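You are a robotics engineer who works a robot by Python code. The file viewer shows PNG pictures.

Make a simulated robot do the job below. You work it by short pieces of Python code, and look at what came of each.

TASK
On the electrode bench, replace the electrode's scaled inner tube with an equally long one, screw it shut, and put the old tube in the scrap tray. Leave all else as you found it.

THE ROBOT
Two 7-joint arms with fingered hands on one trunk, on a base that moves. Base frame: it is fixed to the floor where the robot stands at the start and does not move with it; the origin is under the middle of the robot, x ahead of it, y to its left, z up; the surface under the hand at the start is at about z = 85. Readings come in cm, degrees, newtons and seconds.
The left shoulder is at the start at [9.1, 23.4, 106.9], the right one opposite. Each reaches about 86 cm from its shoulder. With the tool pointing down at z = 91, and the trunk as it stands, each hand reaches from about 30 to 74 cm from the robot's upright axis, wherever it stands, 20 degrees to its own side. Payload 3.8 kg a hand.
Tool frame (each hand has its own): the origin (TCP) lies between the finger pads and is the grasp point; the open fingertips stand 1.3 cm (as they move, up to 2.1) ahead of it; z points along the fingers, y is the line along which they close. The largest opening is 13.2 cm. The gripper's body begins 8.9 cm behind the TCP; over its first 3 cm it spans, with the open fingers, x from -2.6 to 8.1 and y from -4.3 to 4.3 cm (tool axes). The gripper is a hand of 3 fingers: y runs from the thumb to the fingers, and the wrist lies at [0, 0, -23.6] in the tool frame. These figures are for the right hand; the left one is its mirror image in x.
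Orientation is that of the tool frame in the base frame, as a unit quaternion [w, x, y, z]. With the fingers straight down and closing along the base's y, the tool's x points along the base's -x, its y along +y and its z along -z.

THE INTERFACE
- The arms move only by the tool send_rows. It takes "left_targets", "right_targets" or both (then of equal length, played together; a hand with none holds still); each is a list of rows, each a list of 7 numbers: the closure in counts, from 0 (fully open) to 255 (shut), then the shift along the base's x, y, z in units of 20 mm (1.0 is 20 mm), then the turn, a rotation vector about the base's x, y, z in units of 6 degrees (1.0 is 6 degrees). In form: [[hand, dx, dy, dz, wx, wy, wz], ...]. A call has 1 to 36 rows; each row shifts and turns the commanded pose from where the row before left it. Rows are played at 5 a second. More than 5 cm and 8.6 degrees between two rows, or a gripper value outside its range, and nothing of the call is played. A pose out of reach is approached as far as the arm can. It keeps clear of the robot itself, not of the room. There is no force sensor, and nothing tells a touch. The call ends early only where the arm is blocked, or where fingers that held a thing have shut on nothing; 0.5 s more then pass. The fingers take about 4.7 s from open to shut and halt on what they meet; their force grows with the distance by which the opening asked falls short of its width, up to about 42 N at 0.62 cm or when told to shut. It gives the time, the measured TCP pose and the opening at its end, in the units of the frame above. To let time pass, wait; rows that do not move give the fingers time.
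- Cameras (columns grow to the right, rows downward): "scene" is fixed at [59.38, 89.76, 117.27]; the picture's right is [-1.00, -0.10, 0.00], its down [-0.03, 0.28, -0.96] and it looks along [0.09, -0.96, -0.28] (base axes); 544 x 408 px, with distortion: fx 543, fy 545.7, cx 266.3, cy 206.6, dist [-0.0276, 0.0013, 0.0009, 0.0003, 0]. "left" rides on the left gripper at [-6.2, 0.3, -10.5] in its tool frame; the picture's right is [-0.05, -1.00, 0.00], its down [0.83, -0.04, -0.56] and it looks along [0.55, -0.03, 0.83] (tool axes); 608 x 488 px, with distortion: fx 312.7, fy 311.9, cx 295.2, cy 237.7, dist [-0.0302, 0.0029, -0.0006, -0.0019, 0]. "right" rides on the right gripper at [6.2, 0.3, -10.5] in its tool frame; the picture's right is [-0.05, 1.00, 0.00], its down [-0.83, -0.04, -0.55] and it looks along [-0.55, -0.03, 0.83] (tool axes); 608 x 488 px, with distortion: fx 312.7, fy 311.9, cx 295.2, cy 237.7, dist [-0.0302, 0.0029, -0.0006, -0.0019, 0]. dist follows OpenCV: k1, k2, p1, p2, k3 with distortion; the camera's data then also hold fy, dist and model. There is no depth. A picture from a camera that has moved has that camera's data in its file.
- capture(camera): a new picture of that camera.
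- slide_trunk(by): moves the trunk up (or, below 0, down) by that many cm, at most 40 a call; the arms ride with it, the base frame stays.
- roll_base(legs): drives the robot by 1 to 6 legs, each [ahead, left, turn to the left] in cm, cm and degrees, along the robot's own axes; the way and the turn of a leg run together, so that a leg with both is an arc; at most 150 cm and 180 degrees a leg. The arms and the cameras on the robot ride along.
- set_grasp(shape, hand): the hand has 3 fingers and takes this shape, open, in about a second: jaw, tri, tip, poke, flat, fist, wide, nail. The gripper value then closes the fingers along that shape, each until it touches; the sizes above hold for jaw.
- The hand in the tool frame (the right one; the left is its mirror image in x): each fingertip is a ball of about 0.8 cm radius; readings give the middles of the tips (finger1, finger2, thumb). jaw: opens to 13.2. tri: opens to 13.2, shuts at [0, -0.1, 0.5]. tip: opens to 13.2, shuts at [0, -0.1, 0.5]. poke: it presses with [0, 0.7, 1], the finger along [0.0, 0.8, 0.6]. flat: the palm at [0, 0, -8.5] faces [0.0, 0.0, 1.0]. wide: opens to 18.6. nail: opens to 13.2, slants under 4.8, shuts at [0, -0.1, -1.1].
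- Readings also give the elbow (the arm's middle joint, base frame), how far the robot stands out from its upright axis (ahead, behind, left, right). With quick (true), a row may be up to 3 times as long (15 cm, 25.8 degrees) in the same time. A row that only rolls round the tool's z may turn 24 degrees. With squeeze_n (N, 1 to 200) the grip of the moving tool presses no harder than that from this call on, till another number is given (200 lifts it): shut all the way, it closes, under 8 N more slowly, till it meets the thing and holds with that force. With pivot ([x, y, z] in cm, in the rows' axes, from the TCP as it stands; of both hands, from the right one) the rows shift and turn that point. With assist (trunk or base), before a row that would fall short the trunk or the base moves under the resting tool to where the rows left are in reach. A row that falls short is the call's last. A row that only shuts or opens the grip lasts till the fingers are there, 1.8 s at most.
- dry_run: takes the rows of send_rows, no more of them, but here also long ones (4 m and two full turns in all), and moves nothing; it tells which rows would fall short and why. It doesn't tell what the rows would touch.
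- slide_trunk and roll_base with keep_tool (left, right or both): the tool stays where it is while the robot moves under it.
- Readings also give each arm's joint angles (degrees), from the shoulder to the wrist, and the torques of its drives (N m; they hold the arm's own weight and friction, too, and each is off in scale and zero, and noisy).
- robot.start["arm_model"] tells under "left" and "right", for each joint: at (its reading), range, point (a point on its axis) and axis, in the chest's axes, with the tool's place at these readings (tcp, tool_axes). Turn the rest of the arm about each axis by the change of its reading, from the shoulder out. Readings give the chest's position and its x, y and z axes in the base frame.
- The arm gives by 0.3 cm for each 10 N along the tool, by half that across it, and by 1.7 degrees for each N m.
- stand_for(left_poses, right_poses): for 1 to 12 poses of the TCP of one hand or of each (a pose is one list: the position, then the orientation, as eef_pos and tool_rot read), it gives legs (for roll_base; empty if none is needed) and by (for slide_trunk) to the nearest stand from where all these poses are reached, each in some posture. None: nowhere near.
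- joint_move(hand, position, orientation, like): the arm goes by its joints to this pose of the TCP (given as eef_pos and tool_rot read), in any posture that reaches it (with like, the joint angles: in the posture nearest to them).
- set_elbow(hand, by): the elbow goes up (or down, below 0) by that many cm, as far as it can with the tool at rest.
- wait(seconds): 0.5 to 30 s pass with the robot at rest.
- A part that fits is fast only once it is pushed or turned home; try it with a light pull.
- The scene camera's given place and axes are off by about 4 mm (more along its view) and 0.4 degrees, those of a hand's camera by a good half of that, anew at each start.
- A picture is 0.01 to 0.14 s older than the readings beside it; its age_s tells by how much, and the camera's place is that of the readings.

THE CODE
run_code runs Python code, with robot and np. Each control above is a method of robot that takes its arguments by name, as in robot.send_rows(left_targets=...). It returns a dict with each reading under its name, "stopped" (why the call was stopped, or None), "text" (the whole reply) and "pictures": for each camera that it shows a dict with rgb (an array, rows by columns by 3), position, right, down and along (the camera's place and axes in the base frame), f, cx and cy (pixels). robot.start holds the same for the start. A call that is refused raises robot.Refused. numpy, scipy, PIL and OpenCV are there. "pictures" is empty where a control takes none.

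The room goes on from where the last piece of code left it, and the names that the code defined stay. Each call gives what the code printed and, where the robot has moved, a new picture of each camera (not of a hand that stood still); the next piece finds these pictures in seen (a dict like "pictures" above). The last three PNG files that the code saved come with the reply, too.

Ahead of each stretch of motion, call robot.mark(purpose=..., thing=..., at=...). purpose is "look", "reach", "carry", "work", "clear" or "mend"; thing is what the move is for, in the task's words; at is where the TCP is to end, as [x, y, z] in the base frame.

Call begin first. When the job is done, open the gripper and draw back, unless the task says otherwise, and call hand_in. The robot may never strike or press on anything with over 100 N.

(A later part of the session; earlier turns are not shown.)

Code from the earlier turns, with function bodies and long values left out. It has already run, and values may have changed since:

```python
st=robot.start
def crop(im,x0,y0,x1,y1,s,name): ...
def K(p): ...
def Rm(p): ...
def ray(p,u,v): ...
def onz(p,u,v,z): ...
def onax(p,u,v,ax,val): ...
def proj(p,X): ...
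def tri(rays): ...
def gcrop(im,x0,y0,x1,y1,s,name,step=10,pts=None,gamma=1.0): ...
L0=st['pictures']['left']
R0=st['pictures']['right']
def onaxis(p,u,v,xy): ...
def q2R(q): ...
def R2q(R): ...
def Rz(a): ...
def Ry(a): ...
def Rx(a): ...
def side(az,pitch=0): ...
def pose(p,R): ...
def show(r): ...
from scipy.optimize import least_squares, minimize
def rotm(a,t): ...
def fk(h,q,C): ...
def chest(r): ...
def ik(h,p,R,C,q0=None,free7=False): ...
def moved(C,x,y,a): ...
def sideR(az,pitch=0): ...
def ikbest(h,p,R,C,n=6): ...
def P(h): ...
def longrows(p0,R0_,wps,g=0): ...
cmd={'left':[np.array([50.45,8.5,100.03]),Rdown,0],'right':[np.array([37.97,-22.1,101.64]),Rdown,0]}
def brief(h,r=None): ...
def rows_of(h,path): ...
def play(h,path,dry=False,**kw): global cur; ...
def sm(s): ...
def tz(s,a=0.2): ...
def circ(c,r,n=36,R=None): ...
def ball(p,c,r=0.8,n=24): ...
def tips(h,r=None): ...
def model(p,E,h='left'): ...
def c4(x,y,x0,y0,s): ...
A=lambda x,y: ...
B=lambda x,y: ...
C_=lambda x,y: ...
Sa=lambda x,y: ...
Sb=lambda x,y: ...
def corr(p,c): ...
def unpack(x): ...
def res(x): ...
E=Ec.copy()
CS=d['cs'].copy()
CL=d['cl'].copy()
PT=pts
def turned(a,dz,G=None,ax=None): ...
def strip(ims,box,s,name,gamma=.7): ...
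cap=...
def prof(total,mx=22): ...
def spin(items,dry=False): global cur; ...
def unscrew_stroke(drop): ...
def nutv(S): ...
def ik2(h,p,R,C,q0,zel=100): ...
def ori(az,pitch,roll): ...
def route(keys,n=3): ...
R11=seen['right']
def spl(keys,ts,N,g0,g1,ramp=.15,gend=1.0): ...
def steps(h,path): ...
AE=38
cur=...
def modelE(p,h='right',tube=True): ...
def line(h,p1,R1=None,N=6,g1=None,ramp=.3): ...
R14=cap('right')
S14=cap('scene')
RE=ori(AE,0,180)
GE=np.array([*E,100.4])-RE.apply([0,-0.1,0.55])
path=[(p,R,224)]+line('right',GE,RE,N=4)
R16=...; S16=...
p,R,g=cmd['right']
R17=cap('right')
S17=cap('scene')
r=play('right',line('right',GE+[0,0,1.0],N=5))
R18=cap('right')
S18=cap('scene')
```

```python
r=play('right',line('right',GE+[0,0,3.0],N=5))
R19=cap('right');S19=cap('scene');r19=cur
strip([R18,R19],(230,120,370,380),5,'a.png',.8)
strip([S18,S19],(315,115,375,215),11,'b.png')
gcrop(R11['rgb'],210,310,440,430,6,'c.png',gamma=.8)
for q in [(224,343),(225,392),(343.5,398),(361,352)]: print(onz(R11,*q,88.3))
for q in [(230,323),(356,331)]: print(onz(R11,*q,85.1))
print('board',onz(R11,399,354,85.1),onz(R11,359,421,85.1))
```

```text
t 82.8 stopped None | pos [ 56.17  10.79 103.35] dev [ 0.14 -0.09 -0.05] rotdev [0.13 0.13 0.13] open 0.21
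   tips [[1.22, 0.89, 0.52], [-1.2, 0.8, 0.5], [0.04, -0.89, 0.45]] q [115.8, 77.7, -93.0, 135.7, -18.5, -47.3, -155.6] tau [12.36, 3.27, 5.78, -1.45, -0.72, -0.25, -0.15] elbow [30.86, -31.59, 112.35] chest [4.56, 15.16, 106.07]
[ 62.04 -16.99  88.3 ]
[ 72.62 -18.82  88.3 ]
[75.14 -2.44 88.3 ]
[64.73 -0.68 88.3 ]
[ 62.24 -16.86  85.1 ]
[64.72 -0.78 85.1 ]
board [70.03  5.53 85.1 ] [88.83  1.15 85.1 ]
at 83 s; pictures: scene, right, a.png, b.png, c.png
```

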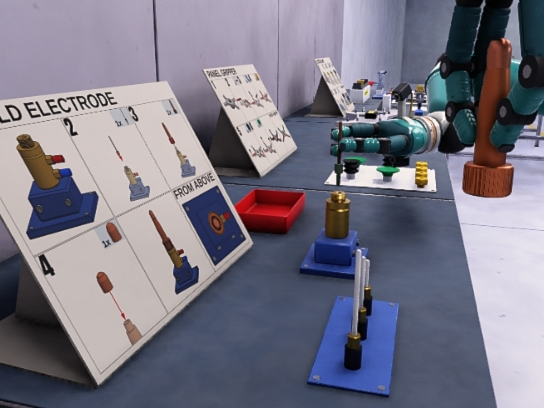

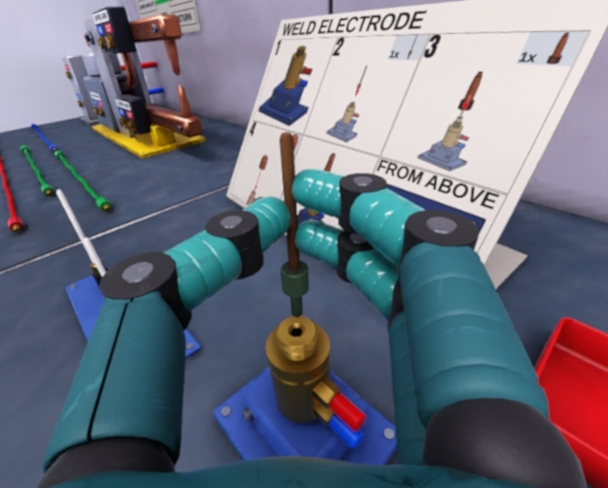

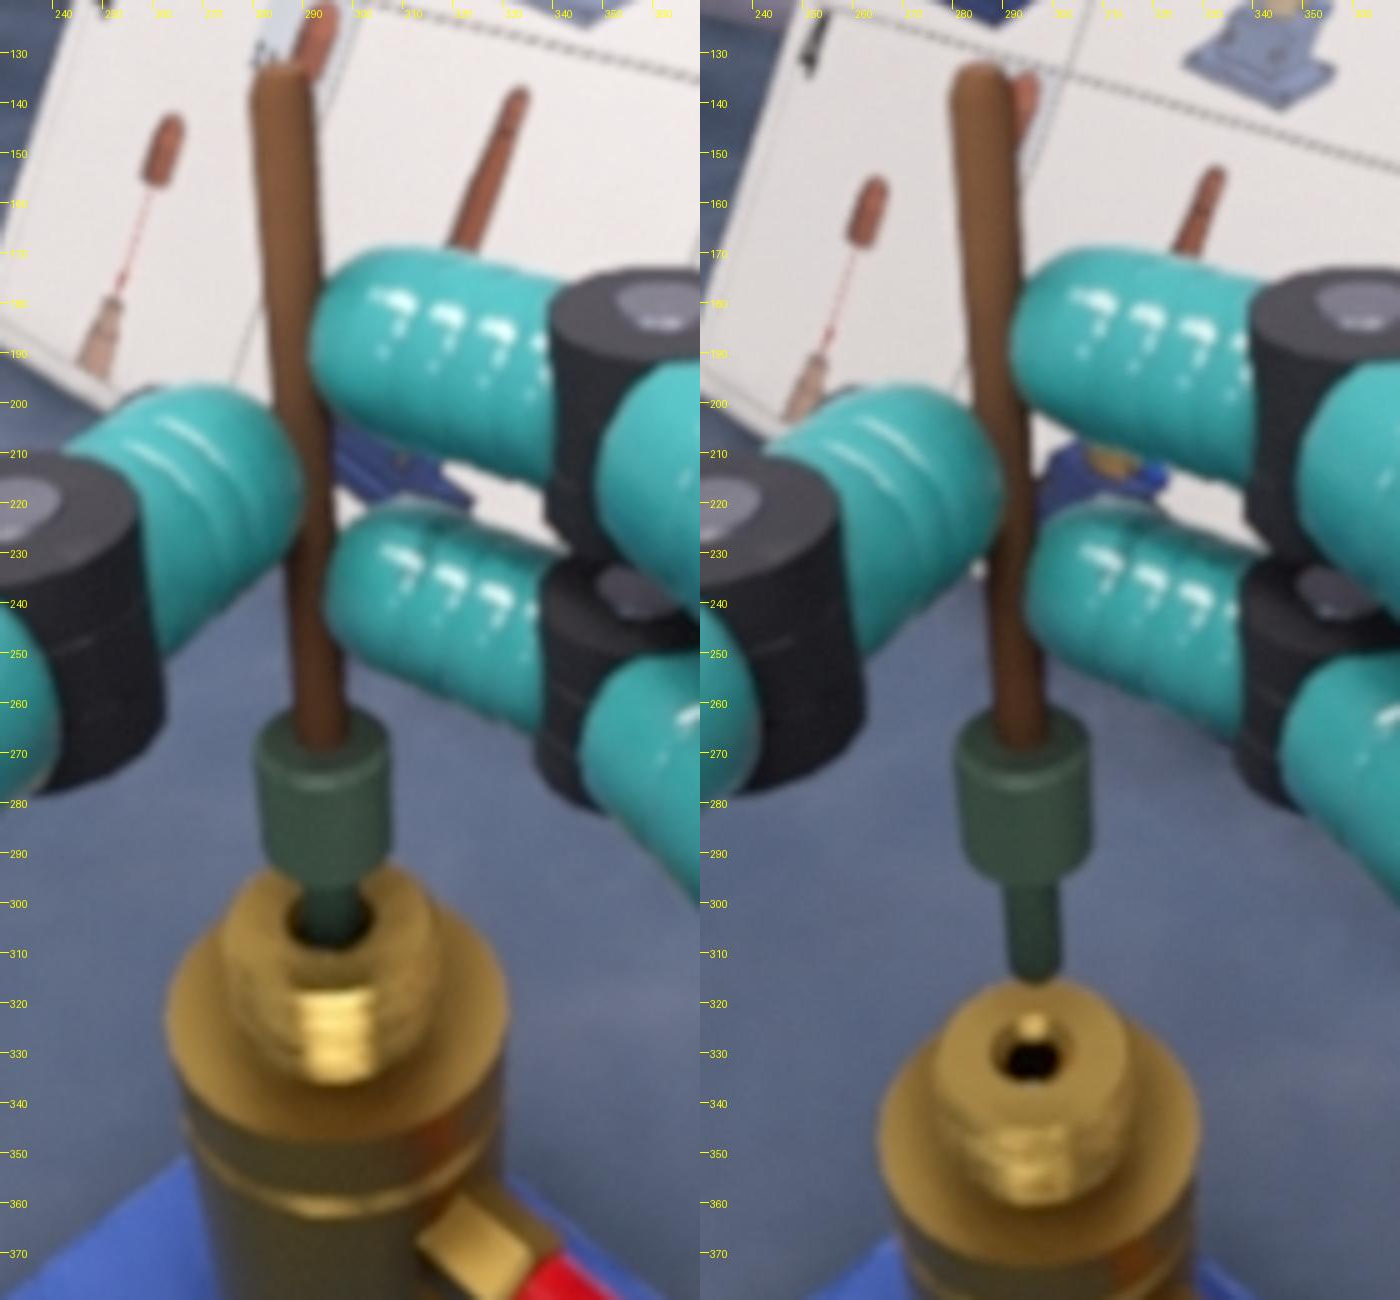

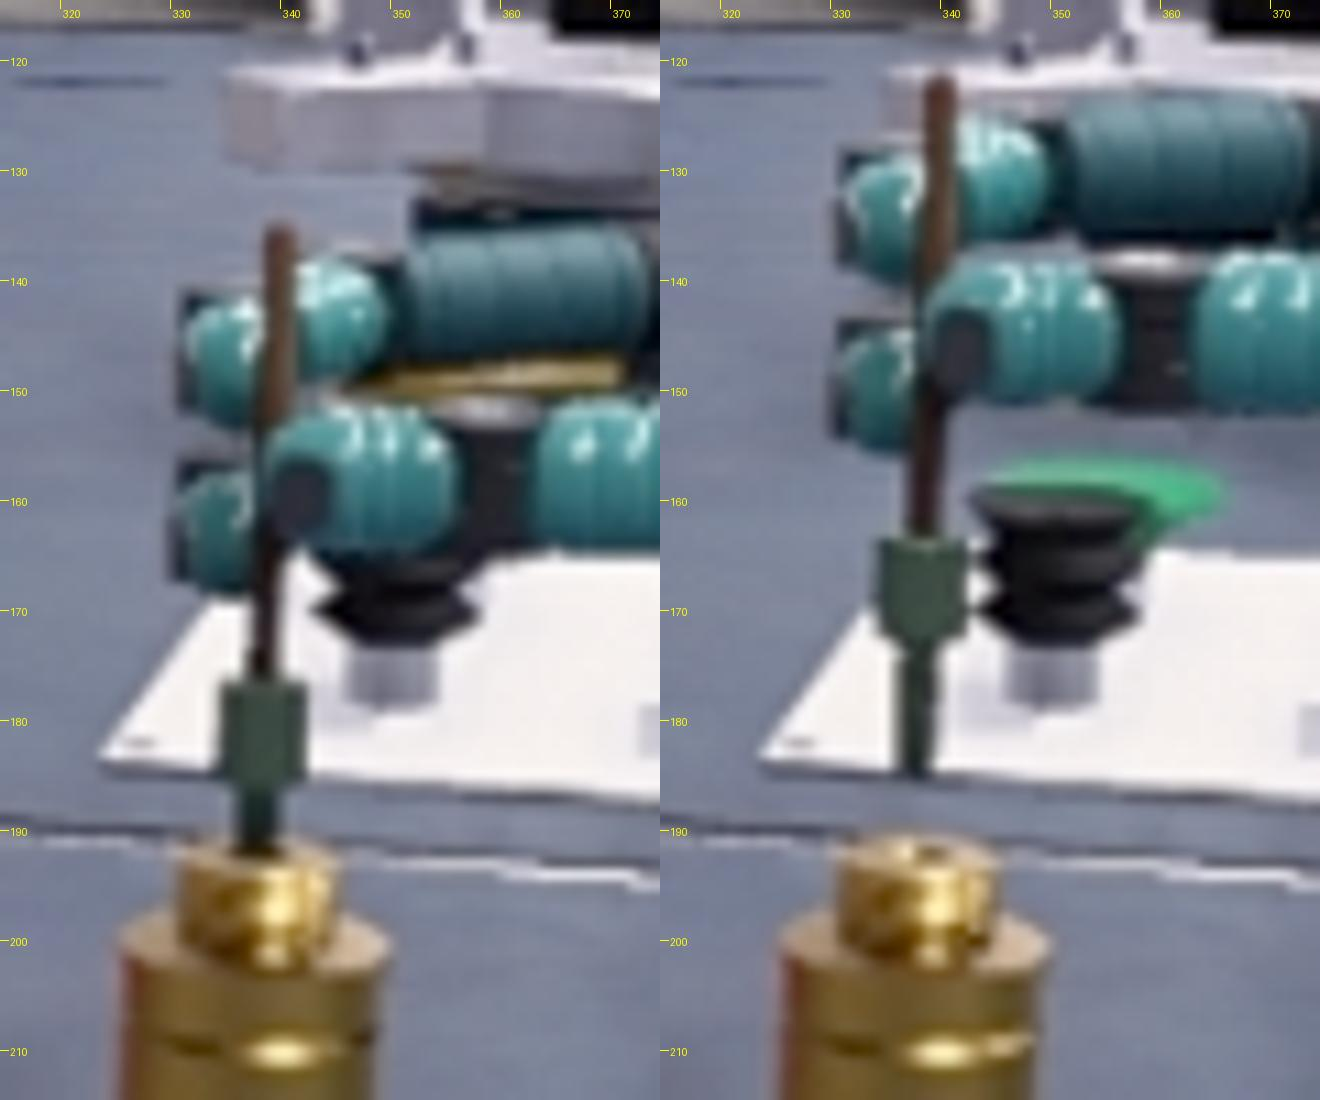

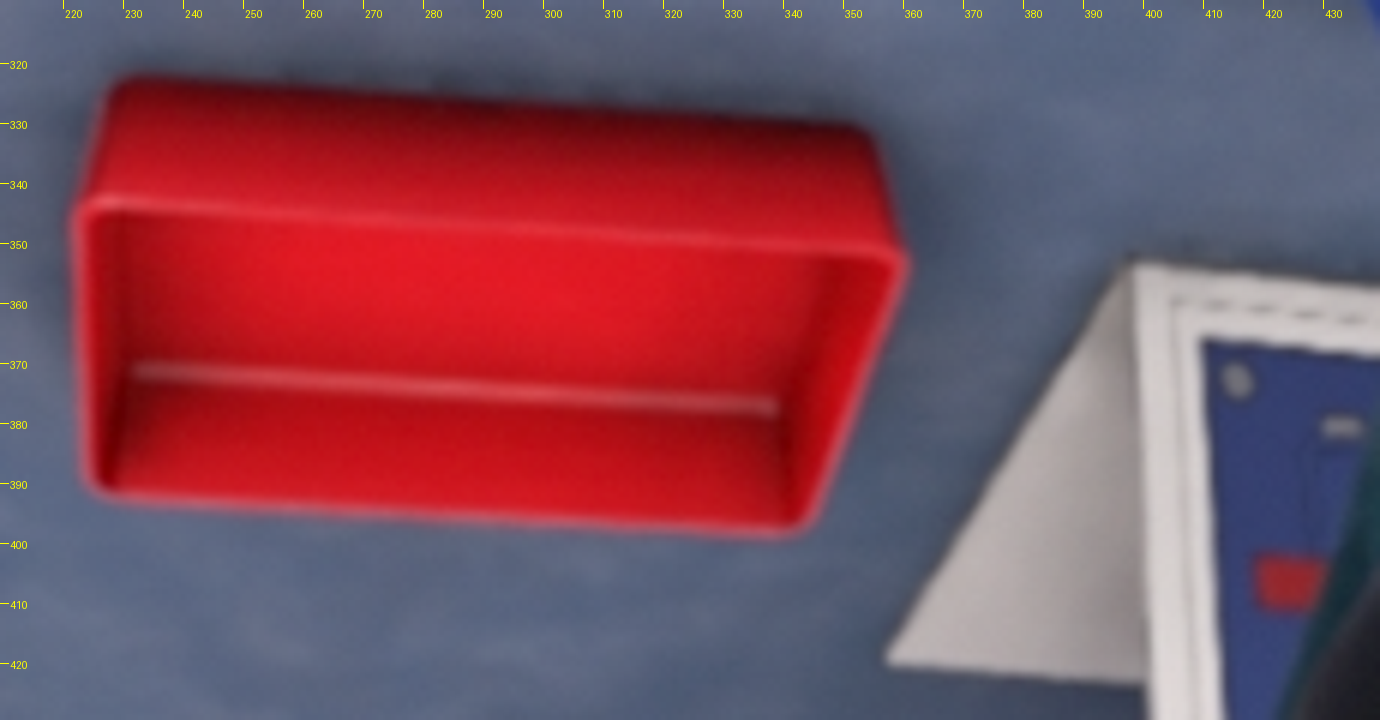

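```python
TC=np.array([68.63,-9.73,0]);RT=ori(-10,80,90)
GT=TC+Rz(-10).apply([0.6,-1.26,0])+[0,0,87.3]
print(RT.as_matrix(),GT)
path=spl([(cmd['right'][0],(AE,0,180)),([63,-2,101.5],(14,40,135)),(GT+[0,0,3.5],(-10,80,90))],[0,.5,1],24,255,255,ramp=.2)
print(steps('right',path))
r=play('right',path+[(GT,RT,255)],dry=True)
if 'fall short' not in r['text']:
    robot.mark(purpose='carry',thing='old tube to the scrap tray',at=[float(x) for x in GT])
    r=play('right',path)
    R20=cap('right');S20=cap('scene');r20=cur
    rim=np.array([[62.04,-16.99,88.3],[72.62,-18.82,88.3],[75.14,-2.44,88.3],[64.73,-0.68,88.3]])
    RIM=np.vstack([np.linspace(rim[i],rim[(i+1)%4],15) for i in range(4)])
    gcrop(R20['rgb'],0,0,608,488,2,'a.png',step=40,pts=proj(R20,RIM))
    gcrop(S20['rgb'],220,130,330,245,9,'b.png',pts=proj(corr(S20,CS),RIM),gamma=.7)
```

```text
[[-0.17 -0.97  0.17]
 [-0.98  0.17 -0.03]
 [-0.   -0.17 -0.98]] [ 69.   -11.08  87.3 ]
(np.float64(1.751538486909781), np.float64(8.195314813363307))
every row is in reach
right fingertips at the last pose, as now bent (base frame): [[68.0, -12.2, 86.6], [68.5, -9.9, 86.7], [69.9, -11.4, 87.0]]
t 87.9 stopped None | pos [ 68.8  -11.16  90.58] dev [-0.2  -0.08 -0.22] rotdev [ 0.23  0.04 -0.  ] open 0.21
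   tips [[1.22, 0.89, 0.52], [-1.2, 0.8, 0.5], [0.04, -0.89, 0.45]] q [128.7, 58.1, -100.7, 61.4, 106.7, -76.5, -141.8] tau [18.01, 3.33, 5.02, -3.99, -0.22, 0.12, -0.19] elbow [37.17, -21.85, 115.89] chest [4.56, 15.15, 106.07]
at 88 s; pictures: scene, right, a.png, b.png
```

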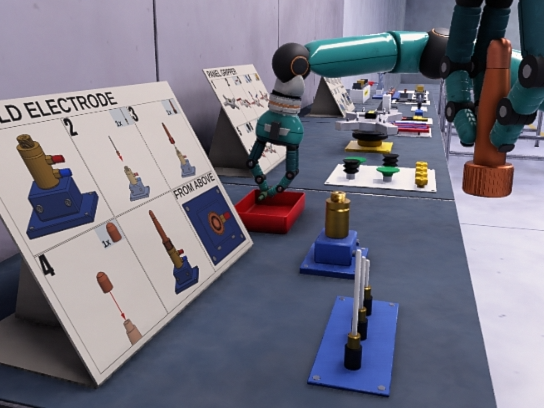

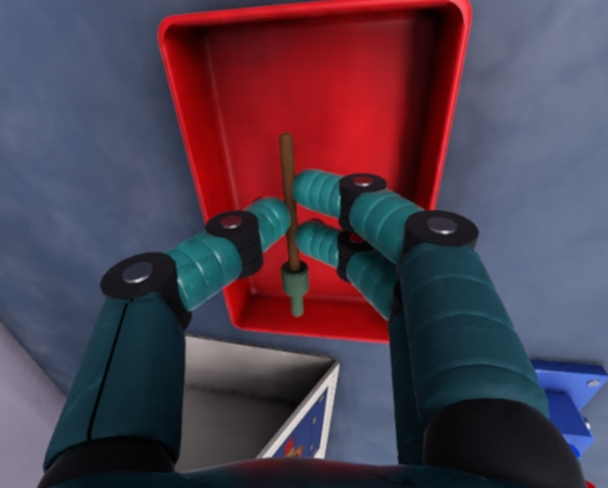

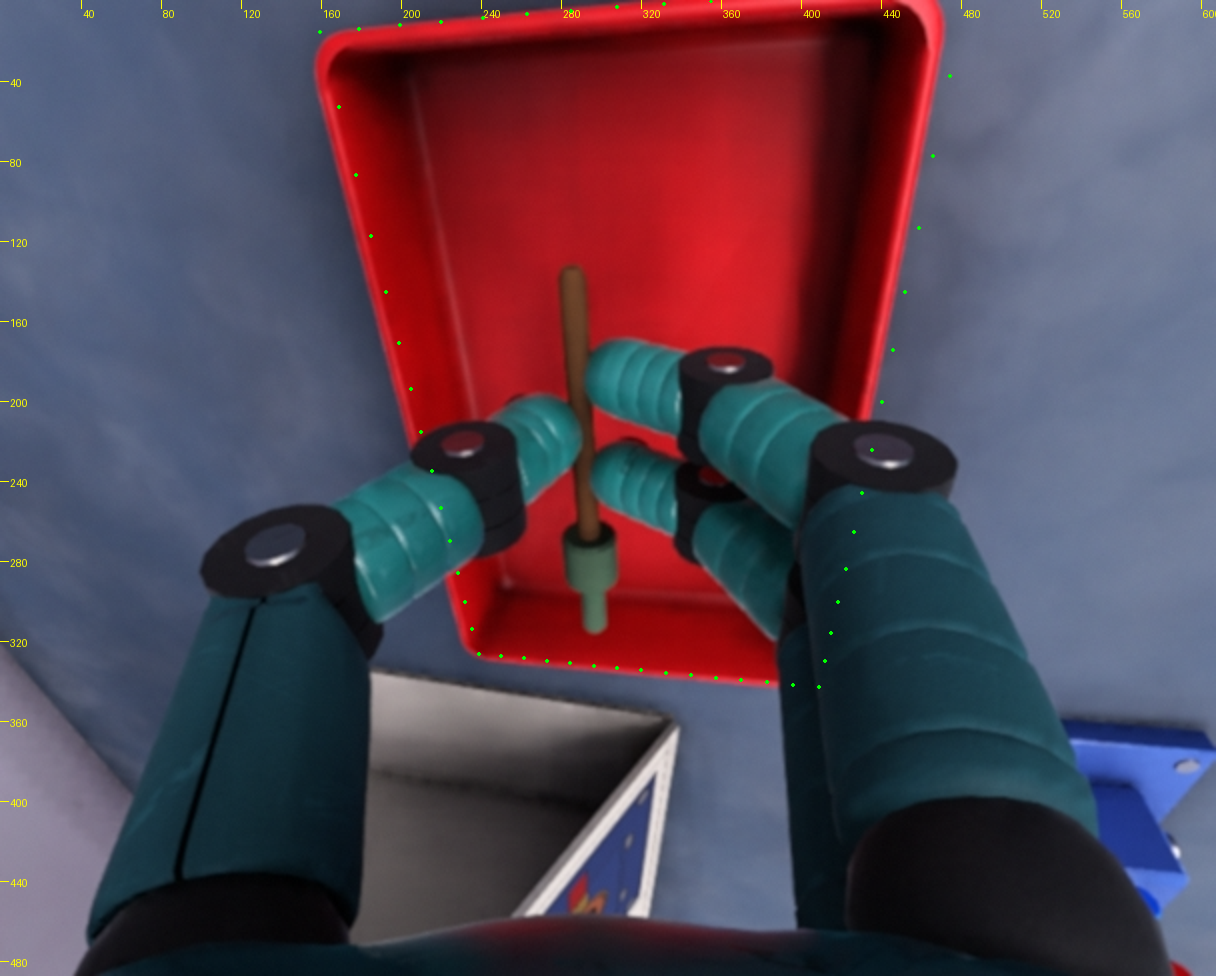

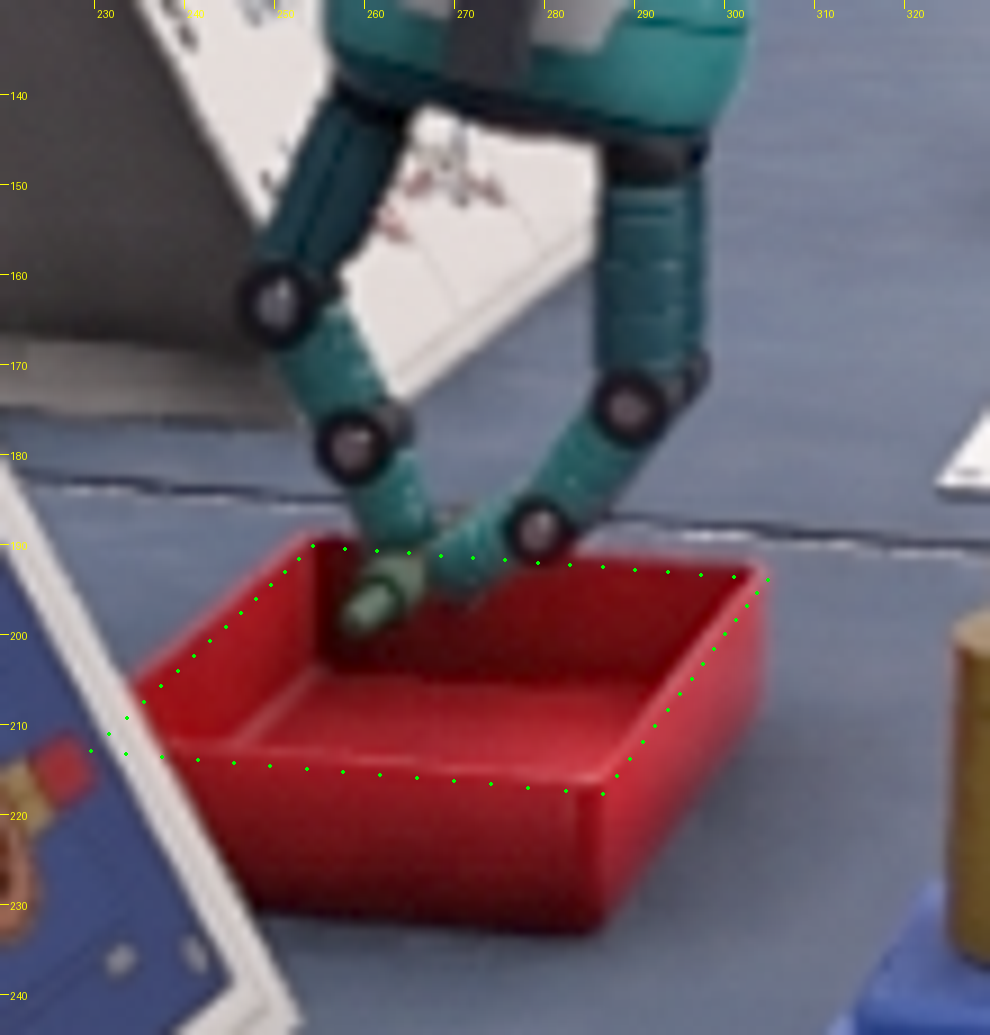

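```python
GT2=GT+[0.25,0,0.2]
robot.mark(purpose='carry',thing='old tube to the scrap tray',at=[float(x) for x in GT2])
r=play('right',line('right',GT2,N=6)+[(GT2,RT,226)])
R21=cap('right');S21=cap('scene');r21=cur
gcrop(S21['rgb'],220,150,330,245,9,'b.png',gamma=.7)
```

```text
t 90.3 stopped None | pos [ 69.24 -11.19  87.43] dev [-0.01 -0.11 -0.07] rotdev [ 0.21 -0.11  0.09] open 1.46
   tips [[1.26, 1.48, 0.49], [-1.15, 1.5, 0.46], [0.07, -1.54, 0.31]] q [126.7, 57.4, -102.8, 62.0, 106.9, -72.5, -141.5] tau [18.24, 3.69, 4.7, -3.97, -0.2, 0.13, -0.15] elbow [37.48, -21.41, 114.4] chest [4.54, 15.17, 105.95]
at 90 s; pictures: scene, right, b.png
```

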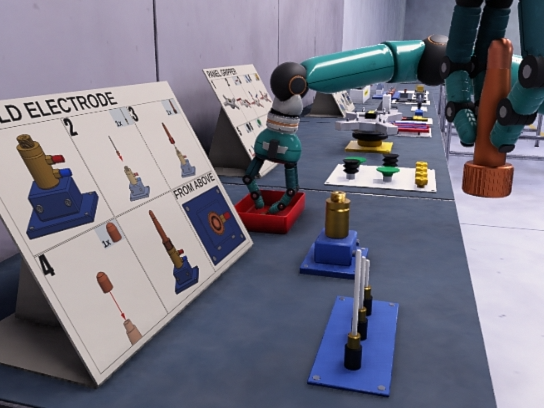

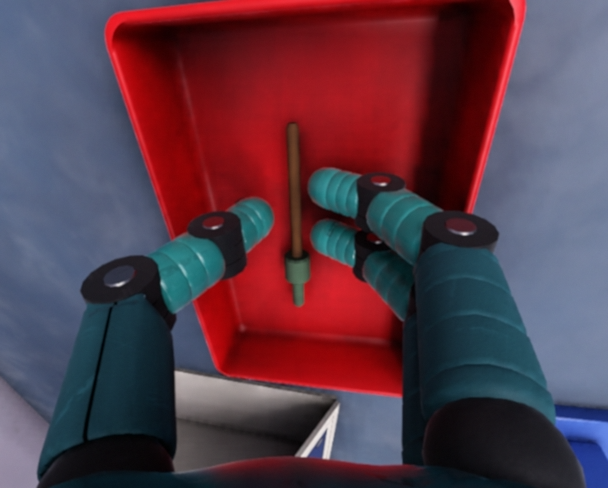

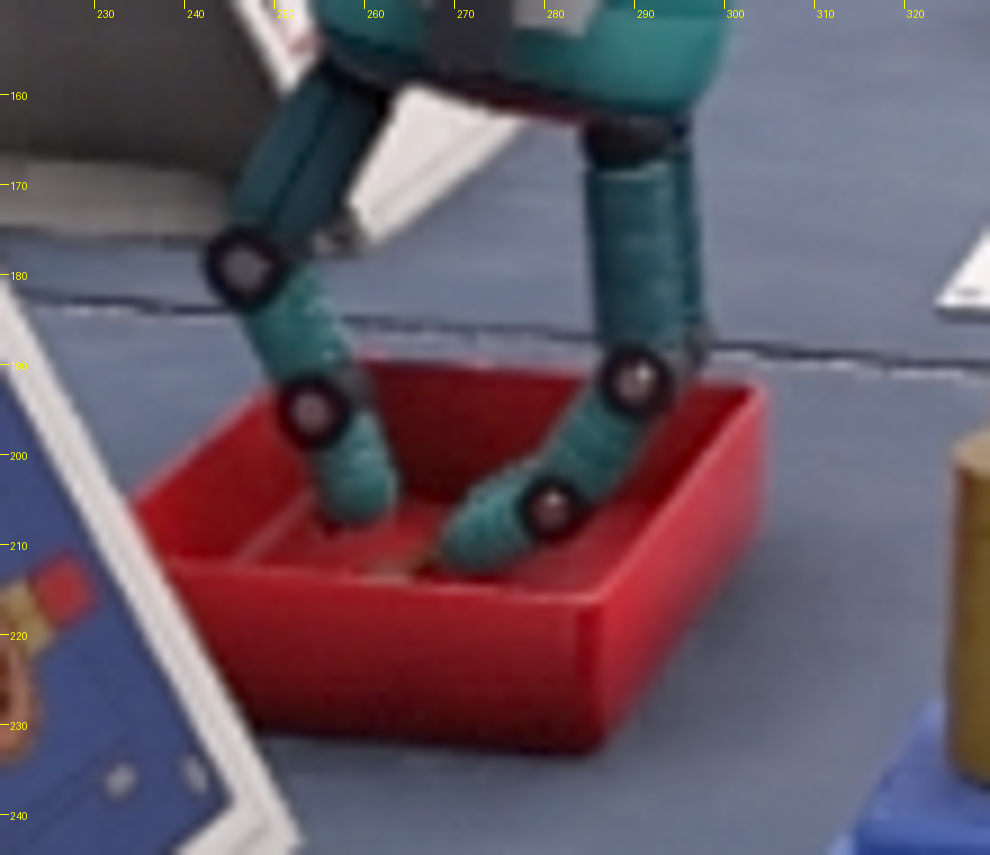

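```python
T1=PT['t1'][:2];AR=8;RR_=ori(AR,0,180)
GR=np.array([*T1,88.99+2.75])-RR_.apply([0,-0.03,0.55])
preR=GR-Rz(AR).apply([3,0,0])
keys=[(cmd['right'][0],(-10,80,90)),(cmd['right'][0]+[-0.6,0.2,5.5],(-8,76,93)),([61,-2,102.5],(18,38,138)),([52,15,102.5],(24,6,178)),([49.5,29,95.5],(12,0,180)),(preR,(AR,0,180))]
path=spl(keys,[0,.12,.42,.68,.88,1],44,226,218,ramp=.1)
HP=np.array([[x,y,z,r] for x in (1.2,-1.2) for y,z,r in [(1.8,.5,.85),(3.4,-.9,.9),(3.9,-2.3,.9),(4.4,-3.8,1),(3.8,-6.3,1.1)]]+[[0,-1.9,.4,.9],[0,-2.9,-1.5,1],[0,-4.6,-4.2,1.1],[0,2,-11,2.8],[0,-2,-11,2.8],[0,0,-17,3.2],[0,0,-23.6,4],[6.3,0,-10.7,2.5]])
def clear(path):
    cyl=[(E,1.8,96.4),(PT['t0'][:2],.3,98.3),(PT['t1'][:2],.3,95.3),(PT['t2'][:2],.3,92.6)];out=[]
    for c,rad,zt in cyl:
        m=99
        for p,R,g in path:
            X=R.apply(HP[:,:3])+p;dd=np.hypot(np.maximum(np.linalg.norm(X[:,:2]-c,axis=1)-rad,0),np.maximum(X[:,2]-zt,0))-HP[:,3];m=min(m,dd.min())
        out.append(round(m,2))
    return out
print(steps('right',path),clear(path),clear([(GR,RR_,0)]))
r=play('right',path[1::2]+[(GR,RR_,218),(GR+[0,0,3],RR_,218)],dry=True)
if 'fall short' not in r['text']:
    robot.mark(purpose='reach',thing='new inner tube of equal length (middle spare)',at=[float(x) for x in GR])
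    r=play('right',path[:36])
    if not r['stopped'] and r['right_elbow'][2]>100:
        r=play('right',path[36:])
```

```text
(np.float64(2.2372338786203447), np.float64(8.128779796582425)) [np.float64(3.89), np.float64(5.13), np.float64(2.41), np.float64(1.84)] [np.float64(15.95), np.float64(3.17), np.float64(0.68), np.float64(0.87)]
every row is in reach
right fingertips at the last pose, as now bent (base frame): [[54.4, 32.5, 95.9], [54.4, 32.5, 93.5], [53.8, 35.5, 94.7]]
t 98.0 stopped None | pos [49.49 27.43 96.4 ] dev [-0.08 -0.14 -0.09] rotdev [-0.18 -0.09 -0.09] open 1.71
   tips [[1.17, 1.6, 0.52], [-1.3, 1.69, 0.45], [0.03, -1.65, 0.4]] q [129.9, 18.1, -103.1, 119.4, 8.2, -111.2, -148.1] tau [14.12, 4.59, 5.23, -1.17, -0.83, -0.31, -0.16] elbow [40.16, -0.28, 111.58] chest [4.58, 15.05, 105.79]
t 100.0 stopped None | pos [50.76 33.47 91.54] dev [ 0.03 -0.11 -0.2 ] rotdev [-0.18  0.31  0.11] open 1.83
   tips [[1.19, 1.65, 0.51], [-1.3, 1.69, 0.45], [-0.03, -1.74, 0.45]] q [127.0, 3.4, -105.4, 98.2, 12.1, -108.7, -145.8] tau [14.11, 4.21, 4.64, -1.77, -0.86, -0.31, -0.1] elbow [37.57, 6.86, 107.74] chest [4.48, 15.15, 105.95]
at 100 s; pictures: scene, right
```

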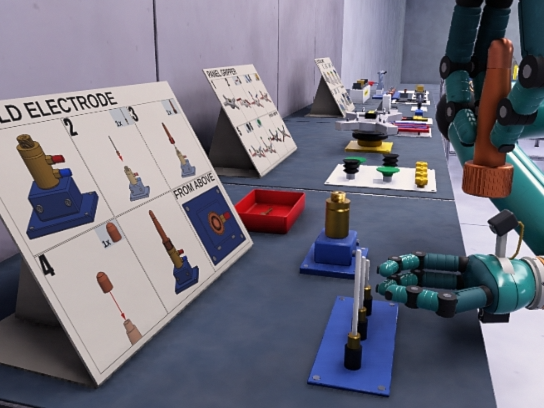

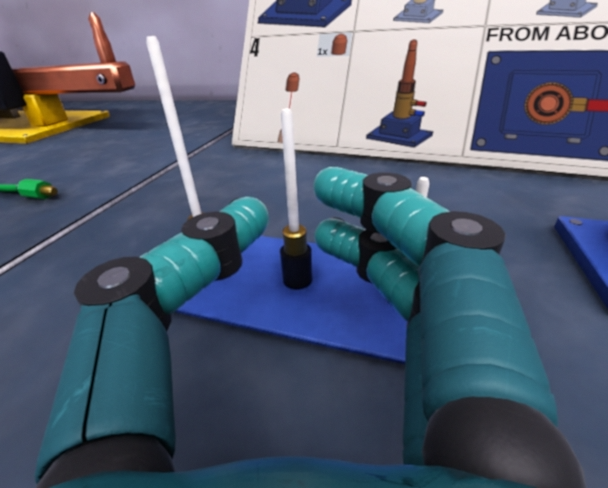

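```python
R22=seen['right'];S22=seen['scene'];r22=cur
strip([R16,R17,R22],(265,100,320,150),9,'a.png',.9)
strip([R16,R17,R22],(265,215,320,310),9,'b.png',.8)
gcrop(S22['rgb'],335,235,450,345,9,'c.png',pts=modelE(corr(S22,CS),tube=False),gamma=.7)
```

```text
at 100 s; pictures: a.png, b.png, c.png
```

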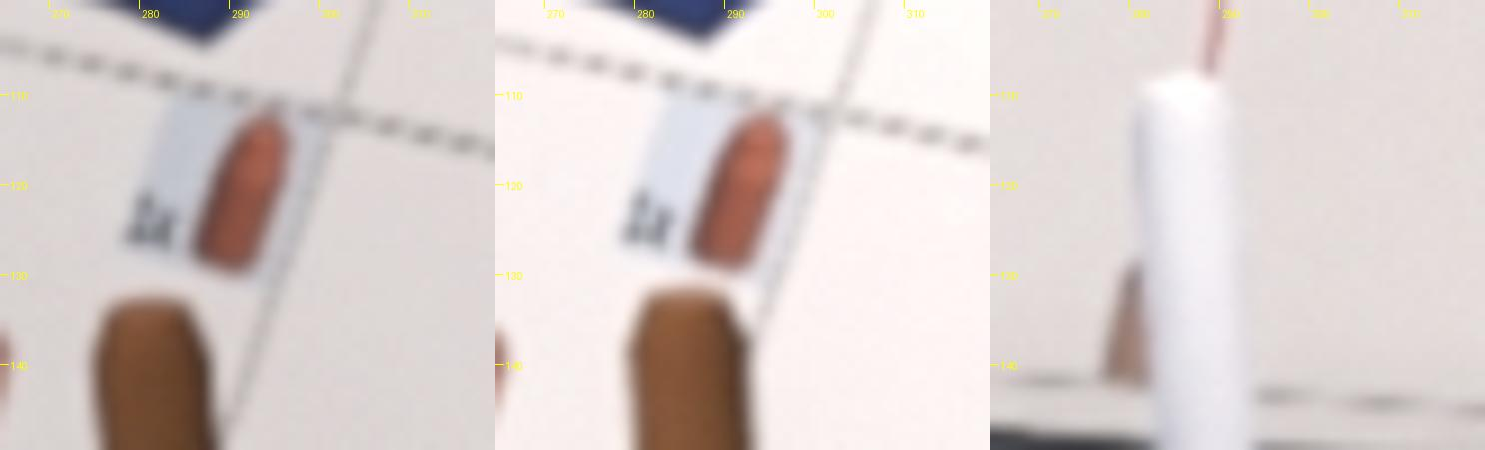

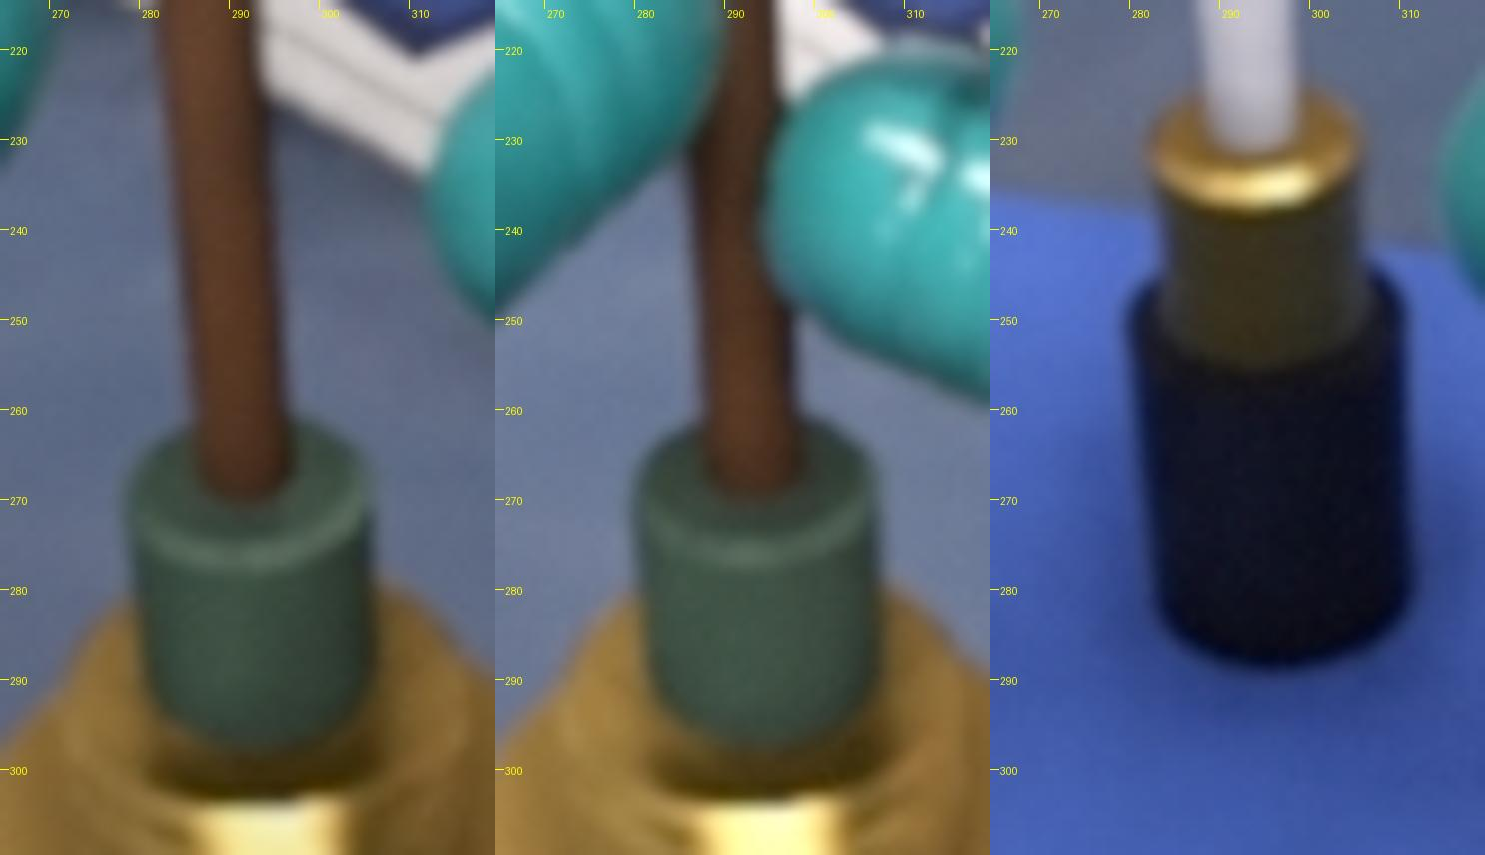

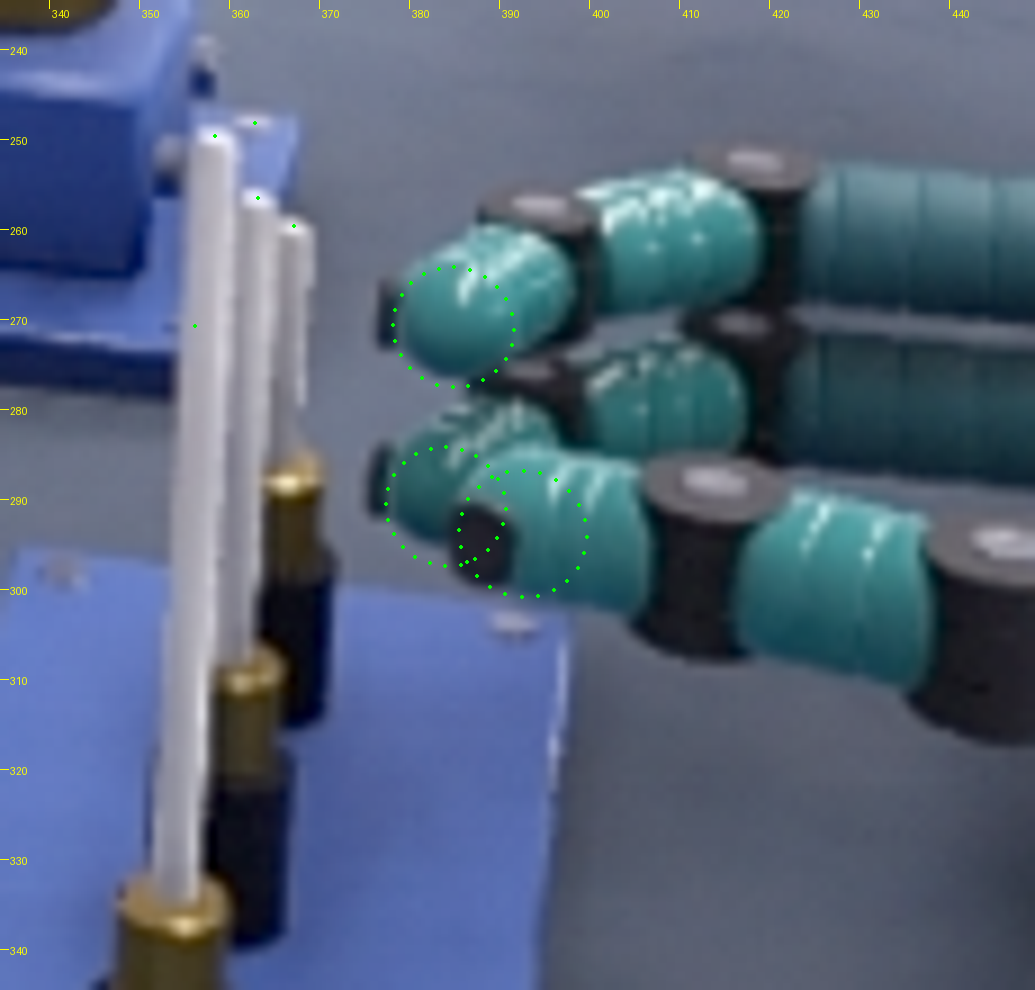

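```python
def toolcam(pic,r,h):
    p=np.array(r[h+'_eef_pos']);R=q2R(r[h+'_tool_rot']).inv();q=dict(pic)
    q['position']=R.apply(pic['position']-p)
    for k in ('right','down','along'): q[k]=R.apply(pic[k])
    return q
RC=toolcam(R0,st,'right');LC=corr(toolcam(L0,st,'left'),CL);print(RC['position'],LC['position'])
def fit_tube(top,base,fb,L=6.22):
    # top: middle of tube end; base: front of tube foot on collar; fb: front of collar's lower edge
    def f(x):
        c=np.array(x[:3]);return np.r_[proj(RC,c+[L,0,0.12])[0]-top,proj(RC,c+[0,0,-.25])[0]-base,proj(RC,c+[-1.25,0,-.58])[0]-fb]
    s=least_squares(f,[-2.75,0,.5]);return s.x,s.fun
print('old open ',*fit_tube((280.7,132.3),(291.8,271),(293.2,297.8)))
print('old shut ',*fit_tube((285.5,131.2),(293.3,270.3),(294.3,297.8)))
print('new      ',*fit_tube((285.6,107.5),(293.6,231.7),(295,255.3)))
```

```text
[  6.12   0.5  -10.42] [ -6.06   0.21 -10.3 ]
old open  [-3.1  -0.16  0.88] [ 0.52 -0.16 -0.38  1.08 -0.3  -0.9 ]
old shut  [-3.07 -0.05  0.86] [-1.19 -0.08  0.57  1.33  0.98 -1.27]
new       [-2.84 -0.06  3.84] [ 0.06 -0.08  0.04  0.6  -0.12 -0.52]
at 100 s; pictures: none, as the robot has not moved
```

```python
GR2=preR+RR_.apply([0.2,-0.03,2.97])
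robot.mark(purpose='reach',thing='new inner tube of equal length (middle spare)',at=[float(x) for x in GR2])
r=play('right',line('right',GR2,N=6,g1=224)+[(GR2,RR_,224),(GR2,RR_,255)],squeeze_n=7)
R23=cap('right');S23=cap('scene');r23=cur
strip([R19,R23],(230,120,370,360),5,'a.png',.8)
strip([S22,S23],(335,240,400,345),10,'b.png')
```

```text
t 102.6 stopped None | pos [53.65 34.04 91.81] dev [-0.01  0.02 -0.13] rotdev [-0.19  0.39  0.27] open 0.29
   tips [[1.2, 0.89, 0.51], [-1.22, 0.77, 0.53], [0.0, -0.97, 0.39]] q [127.1, 4.4, -105.8, 93.6, 11.7, -103.2, -146.6] tau [15.04, 4.87, 4.68, -2.39, -0.91, -0.32, -0.14] elbow [37.94, 6.63, 107.84] chest [4.49, 15.15, 105.95]
at 103 s; pictures: scene, right, a.png, b.png
```

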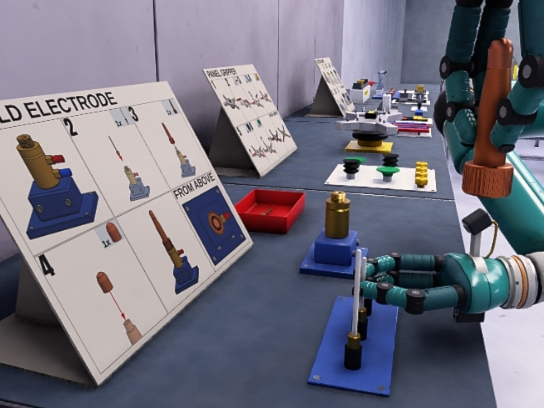

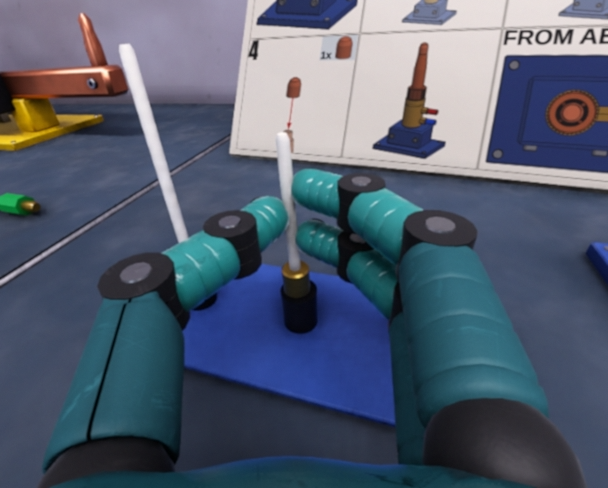

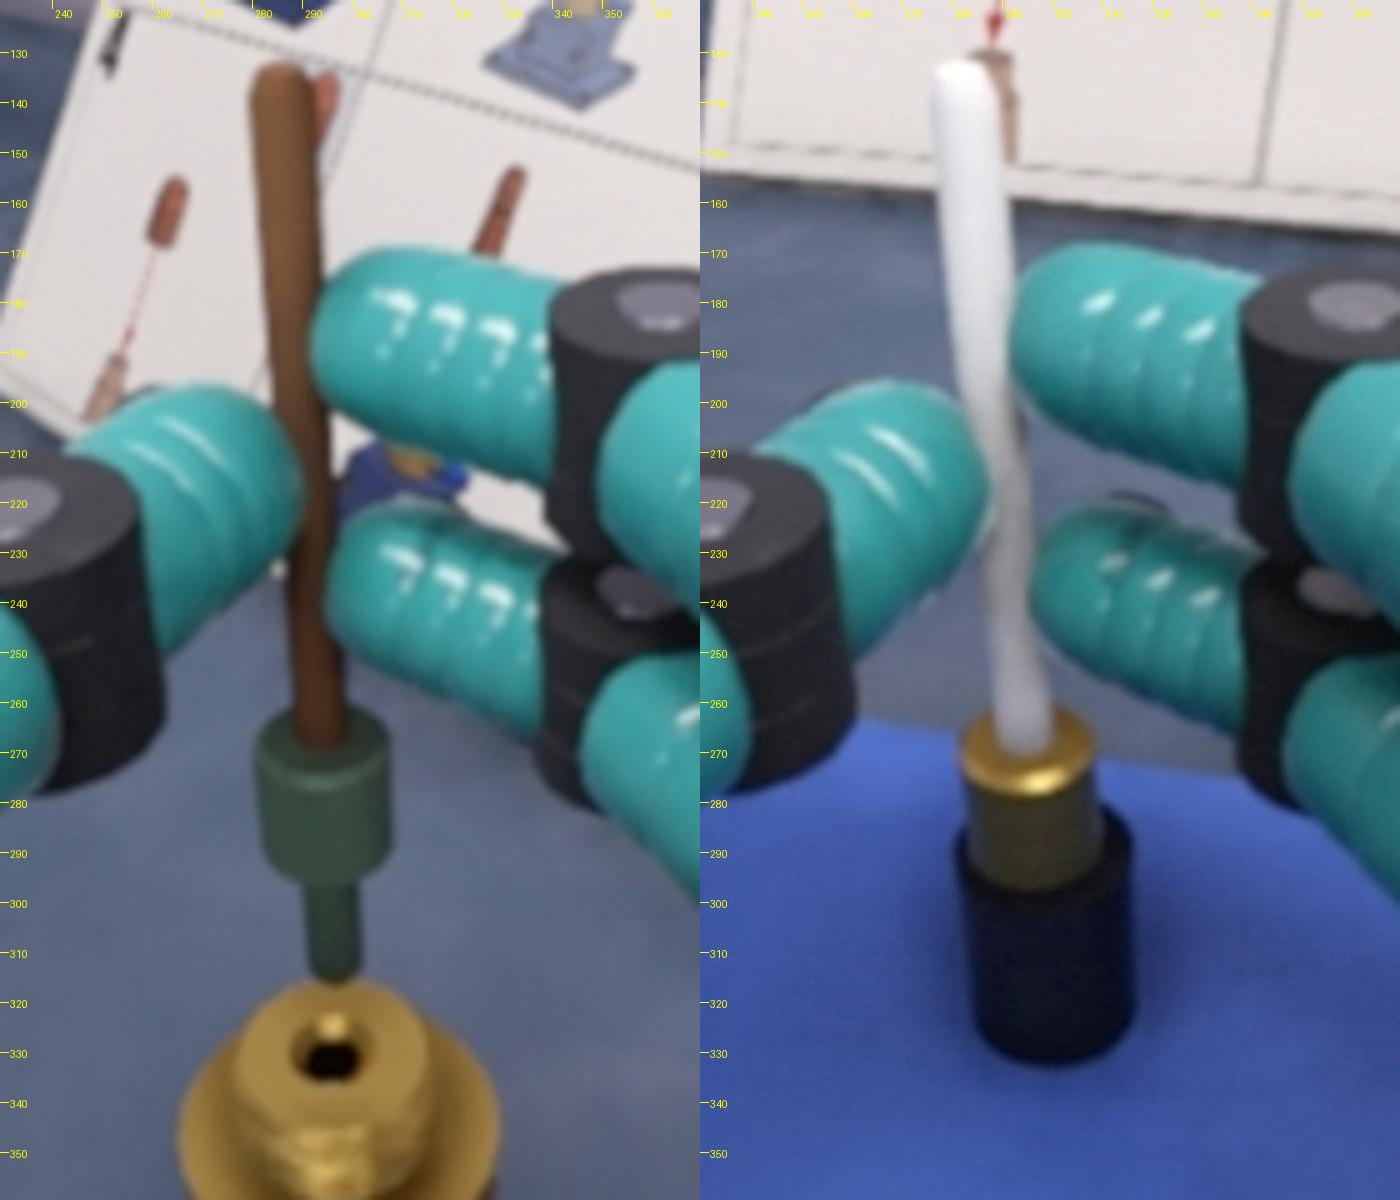

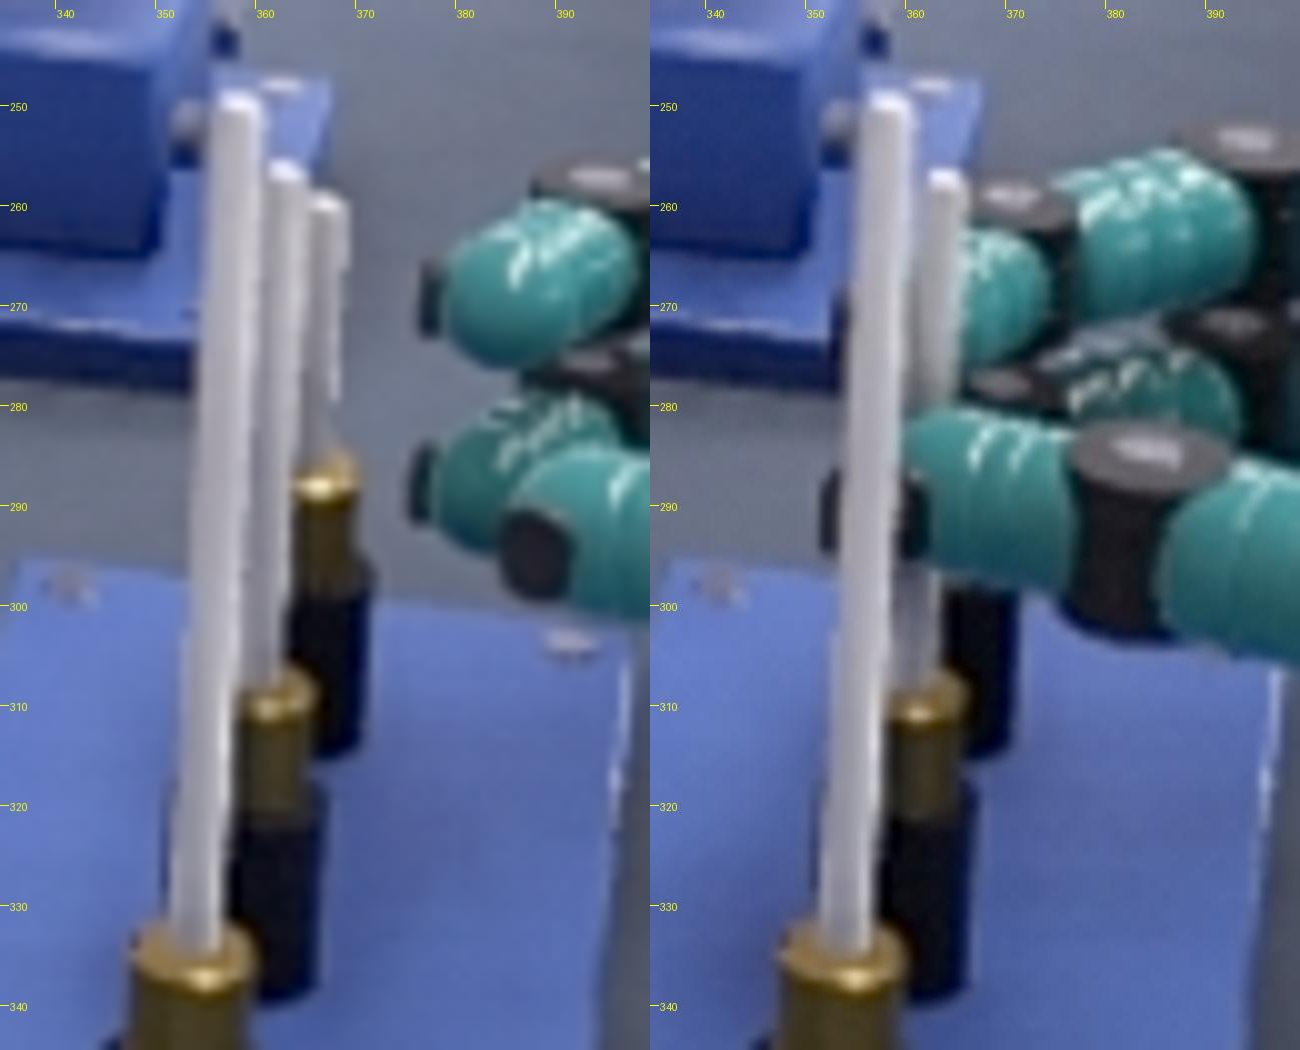

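```python
HOV=GE+[0,0,2.7]
keys=[(GR2,(AR,0,180)),(GR2+[0,0,3.2],(AR,0,180)),([53.9,31.5,100.5],(13,0,180)),([55,20,104.3],(28,0,180)),(HOV,(AE,0,180))]
path=spl(keys,[0,.17,.42,.72,1],30,255,255,ramp=.2)
print(steps('right',path),clear(path));print(np.array([p for p,R,g in path])[::2])
r=play('right',path+[(GE,RE,255)],dry=True)
if 'fall short' not in r['text']:
    robot.mark(purpose='carry',thing='new inner tube into the electrode holder',at=[float(x) for x in GE])
    r=play('right',path)
    R24=cap('right');S24=cap('scene');r24=cur
    strip([R19,R24],(230,120,370,380),5,'a.png',.8)
    strip([S19,S24],(315,115,375,215),11,'b.png')
    strip([R18,R19,R24],(272,280,322,350),10,'c.png',.7)
```

```text
(np.float64(1.9919923995073112), np.float64(2.406453600631379)) [np.float64(4.65), np.float64(3.15), np.float64(0.65), np.float64(0.92)]
[[ 53.66  34.02  92.  ]
 [ 53.66  34.02  92.5 ]
 [ 53.66  34.02  93.53]
 [ 53.66  34.02  95.07]
 [ 53.7   33.69  96.89]
 [ 53.78  32.78  98.81]
 [ 53.9   31.55 100.45]
 [ 54.1   29.36 101.86]
 [ 54.42  25.88 103.2 ]
 [ 54.79  22.11 104.11]
 [ 55.11  18.95 104.3 ]
 [ 55.42  16.13 104.21]
 [ 55.71  13.54 103.89]
 [ 55.91  11.82 103.45]
 [ 56.02  10.98 103.14]]
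every row is in reach
right fingertips at the last pose, as now bent (base frame): [[56.8, 10.4, 101.6], [56.8, 10.4, 99.2], [55.7, 11.8, 100.4]]
t 109.0 stopped None | pos [ 55.96  10.75 103.11] dev [-0.07 -0.13  0.01] rotdev [-0.08  0.23  0.13] open 0.27
   tips [[1.2, 0.89, 0.51], [-1.22, 0.77, 0.53], [0.0, -0.9, 0.41]] q [136.3, 74.2, -118.5, 135.5, -26.5, -52.4, -139.6] tau [11.98, 1.58, 5.31, -2.06, -0.76, -0.34, -0.07] elbow [31.51, -28.89, 118.5] chest [4.48, 14.96, 106.18]
at 109 s; pictures: scene, right, a.png, b.png, c.png
```

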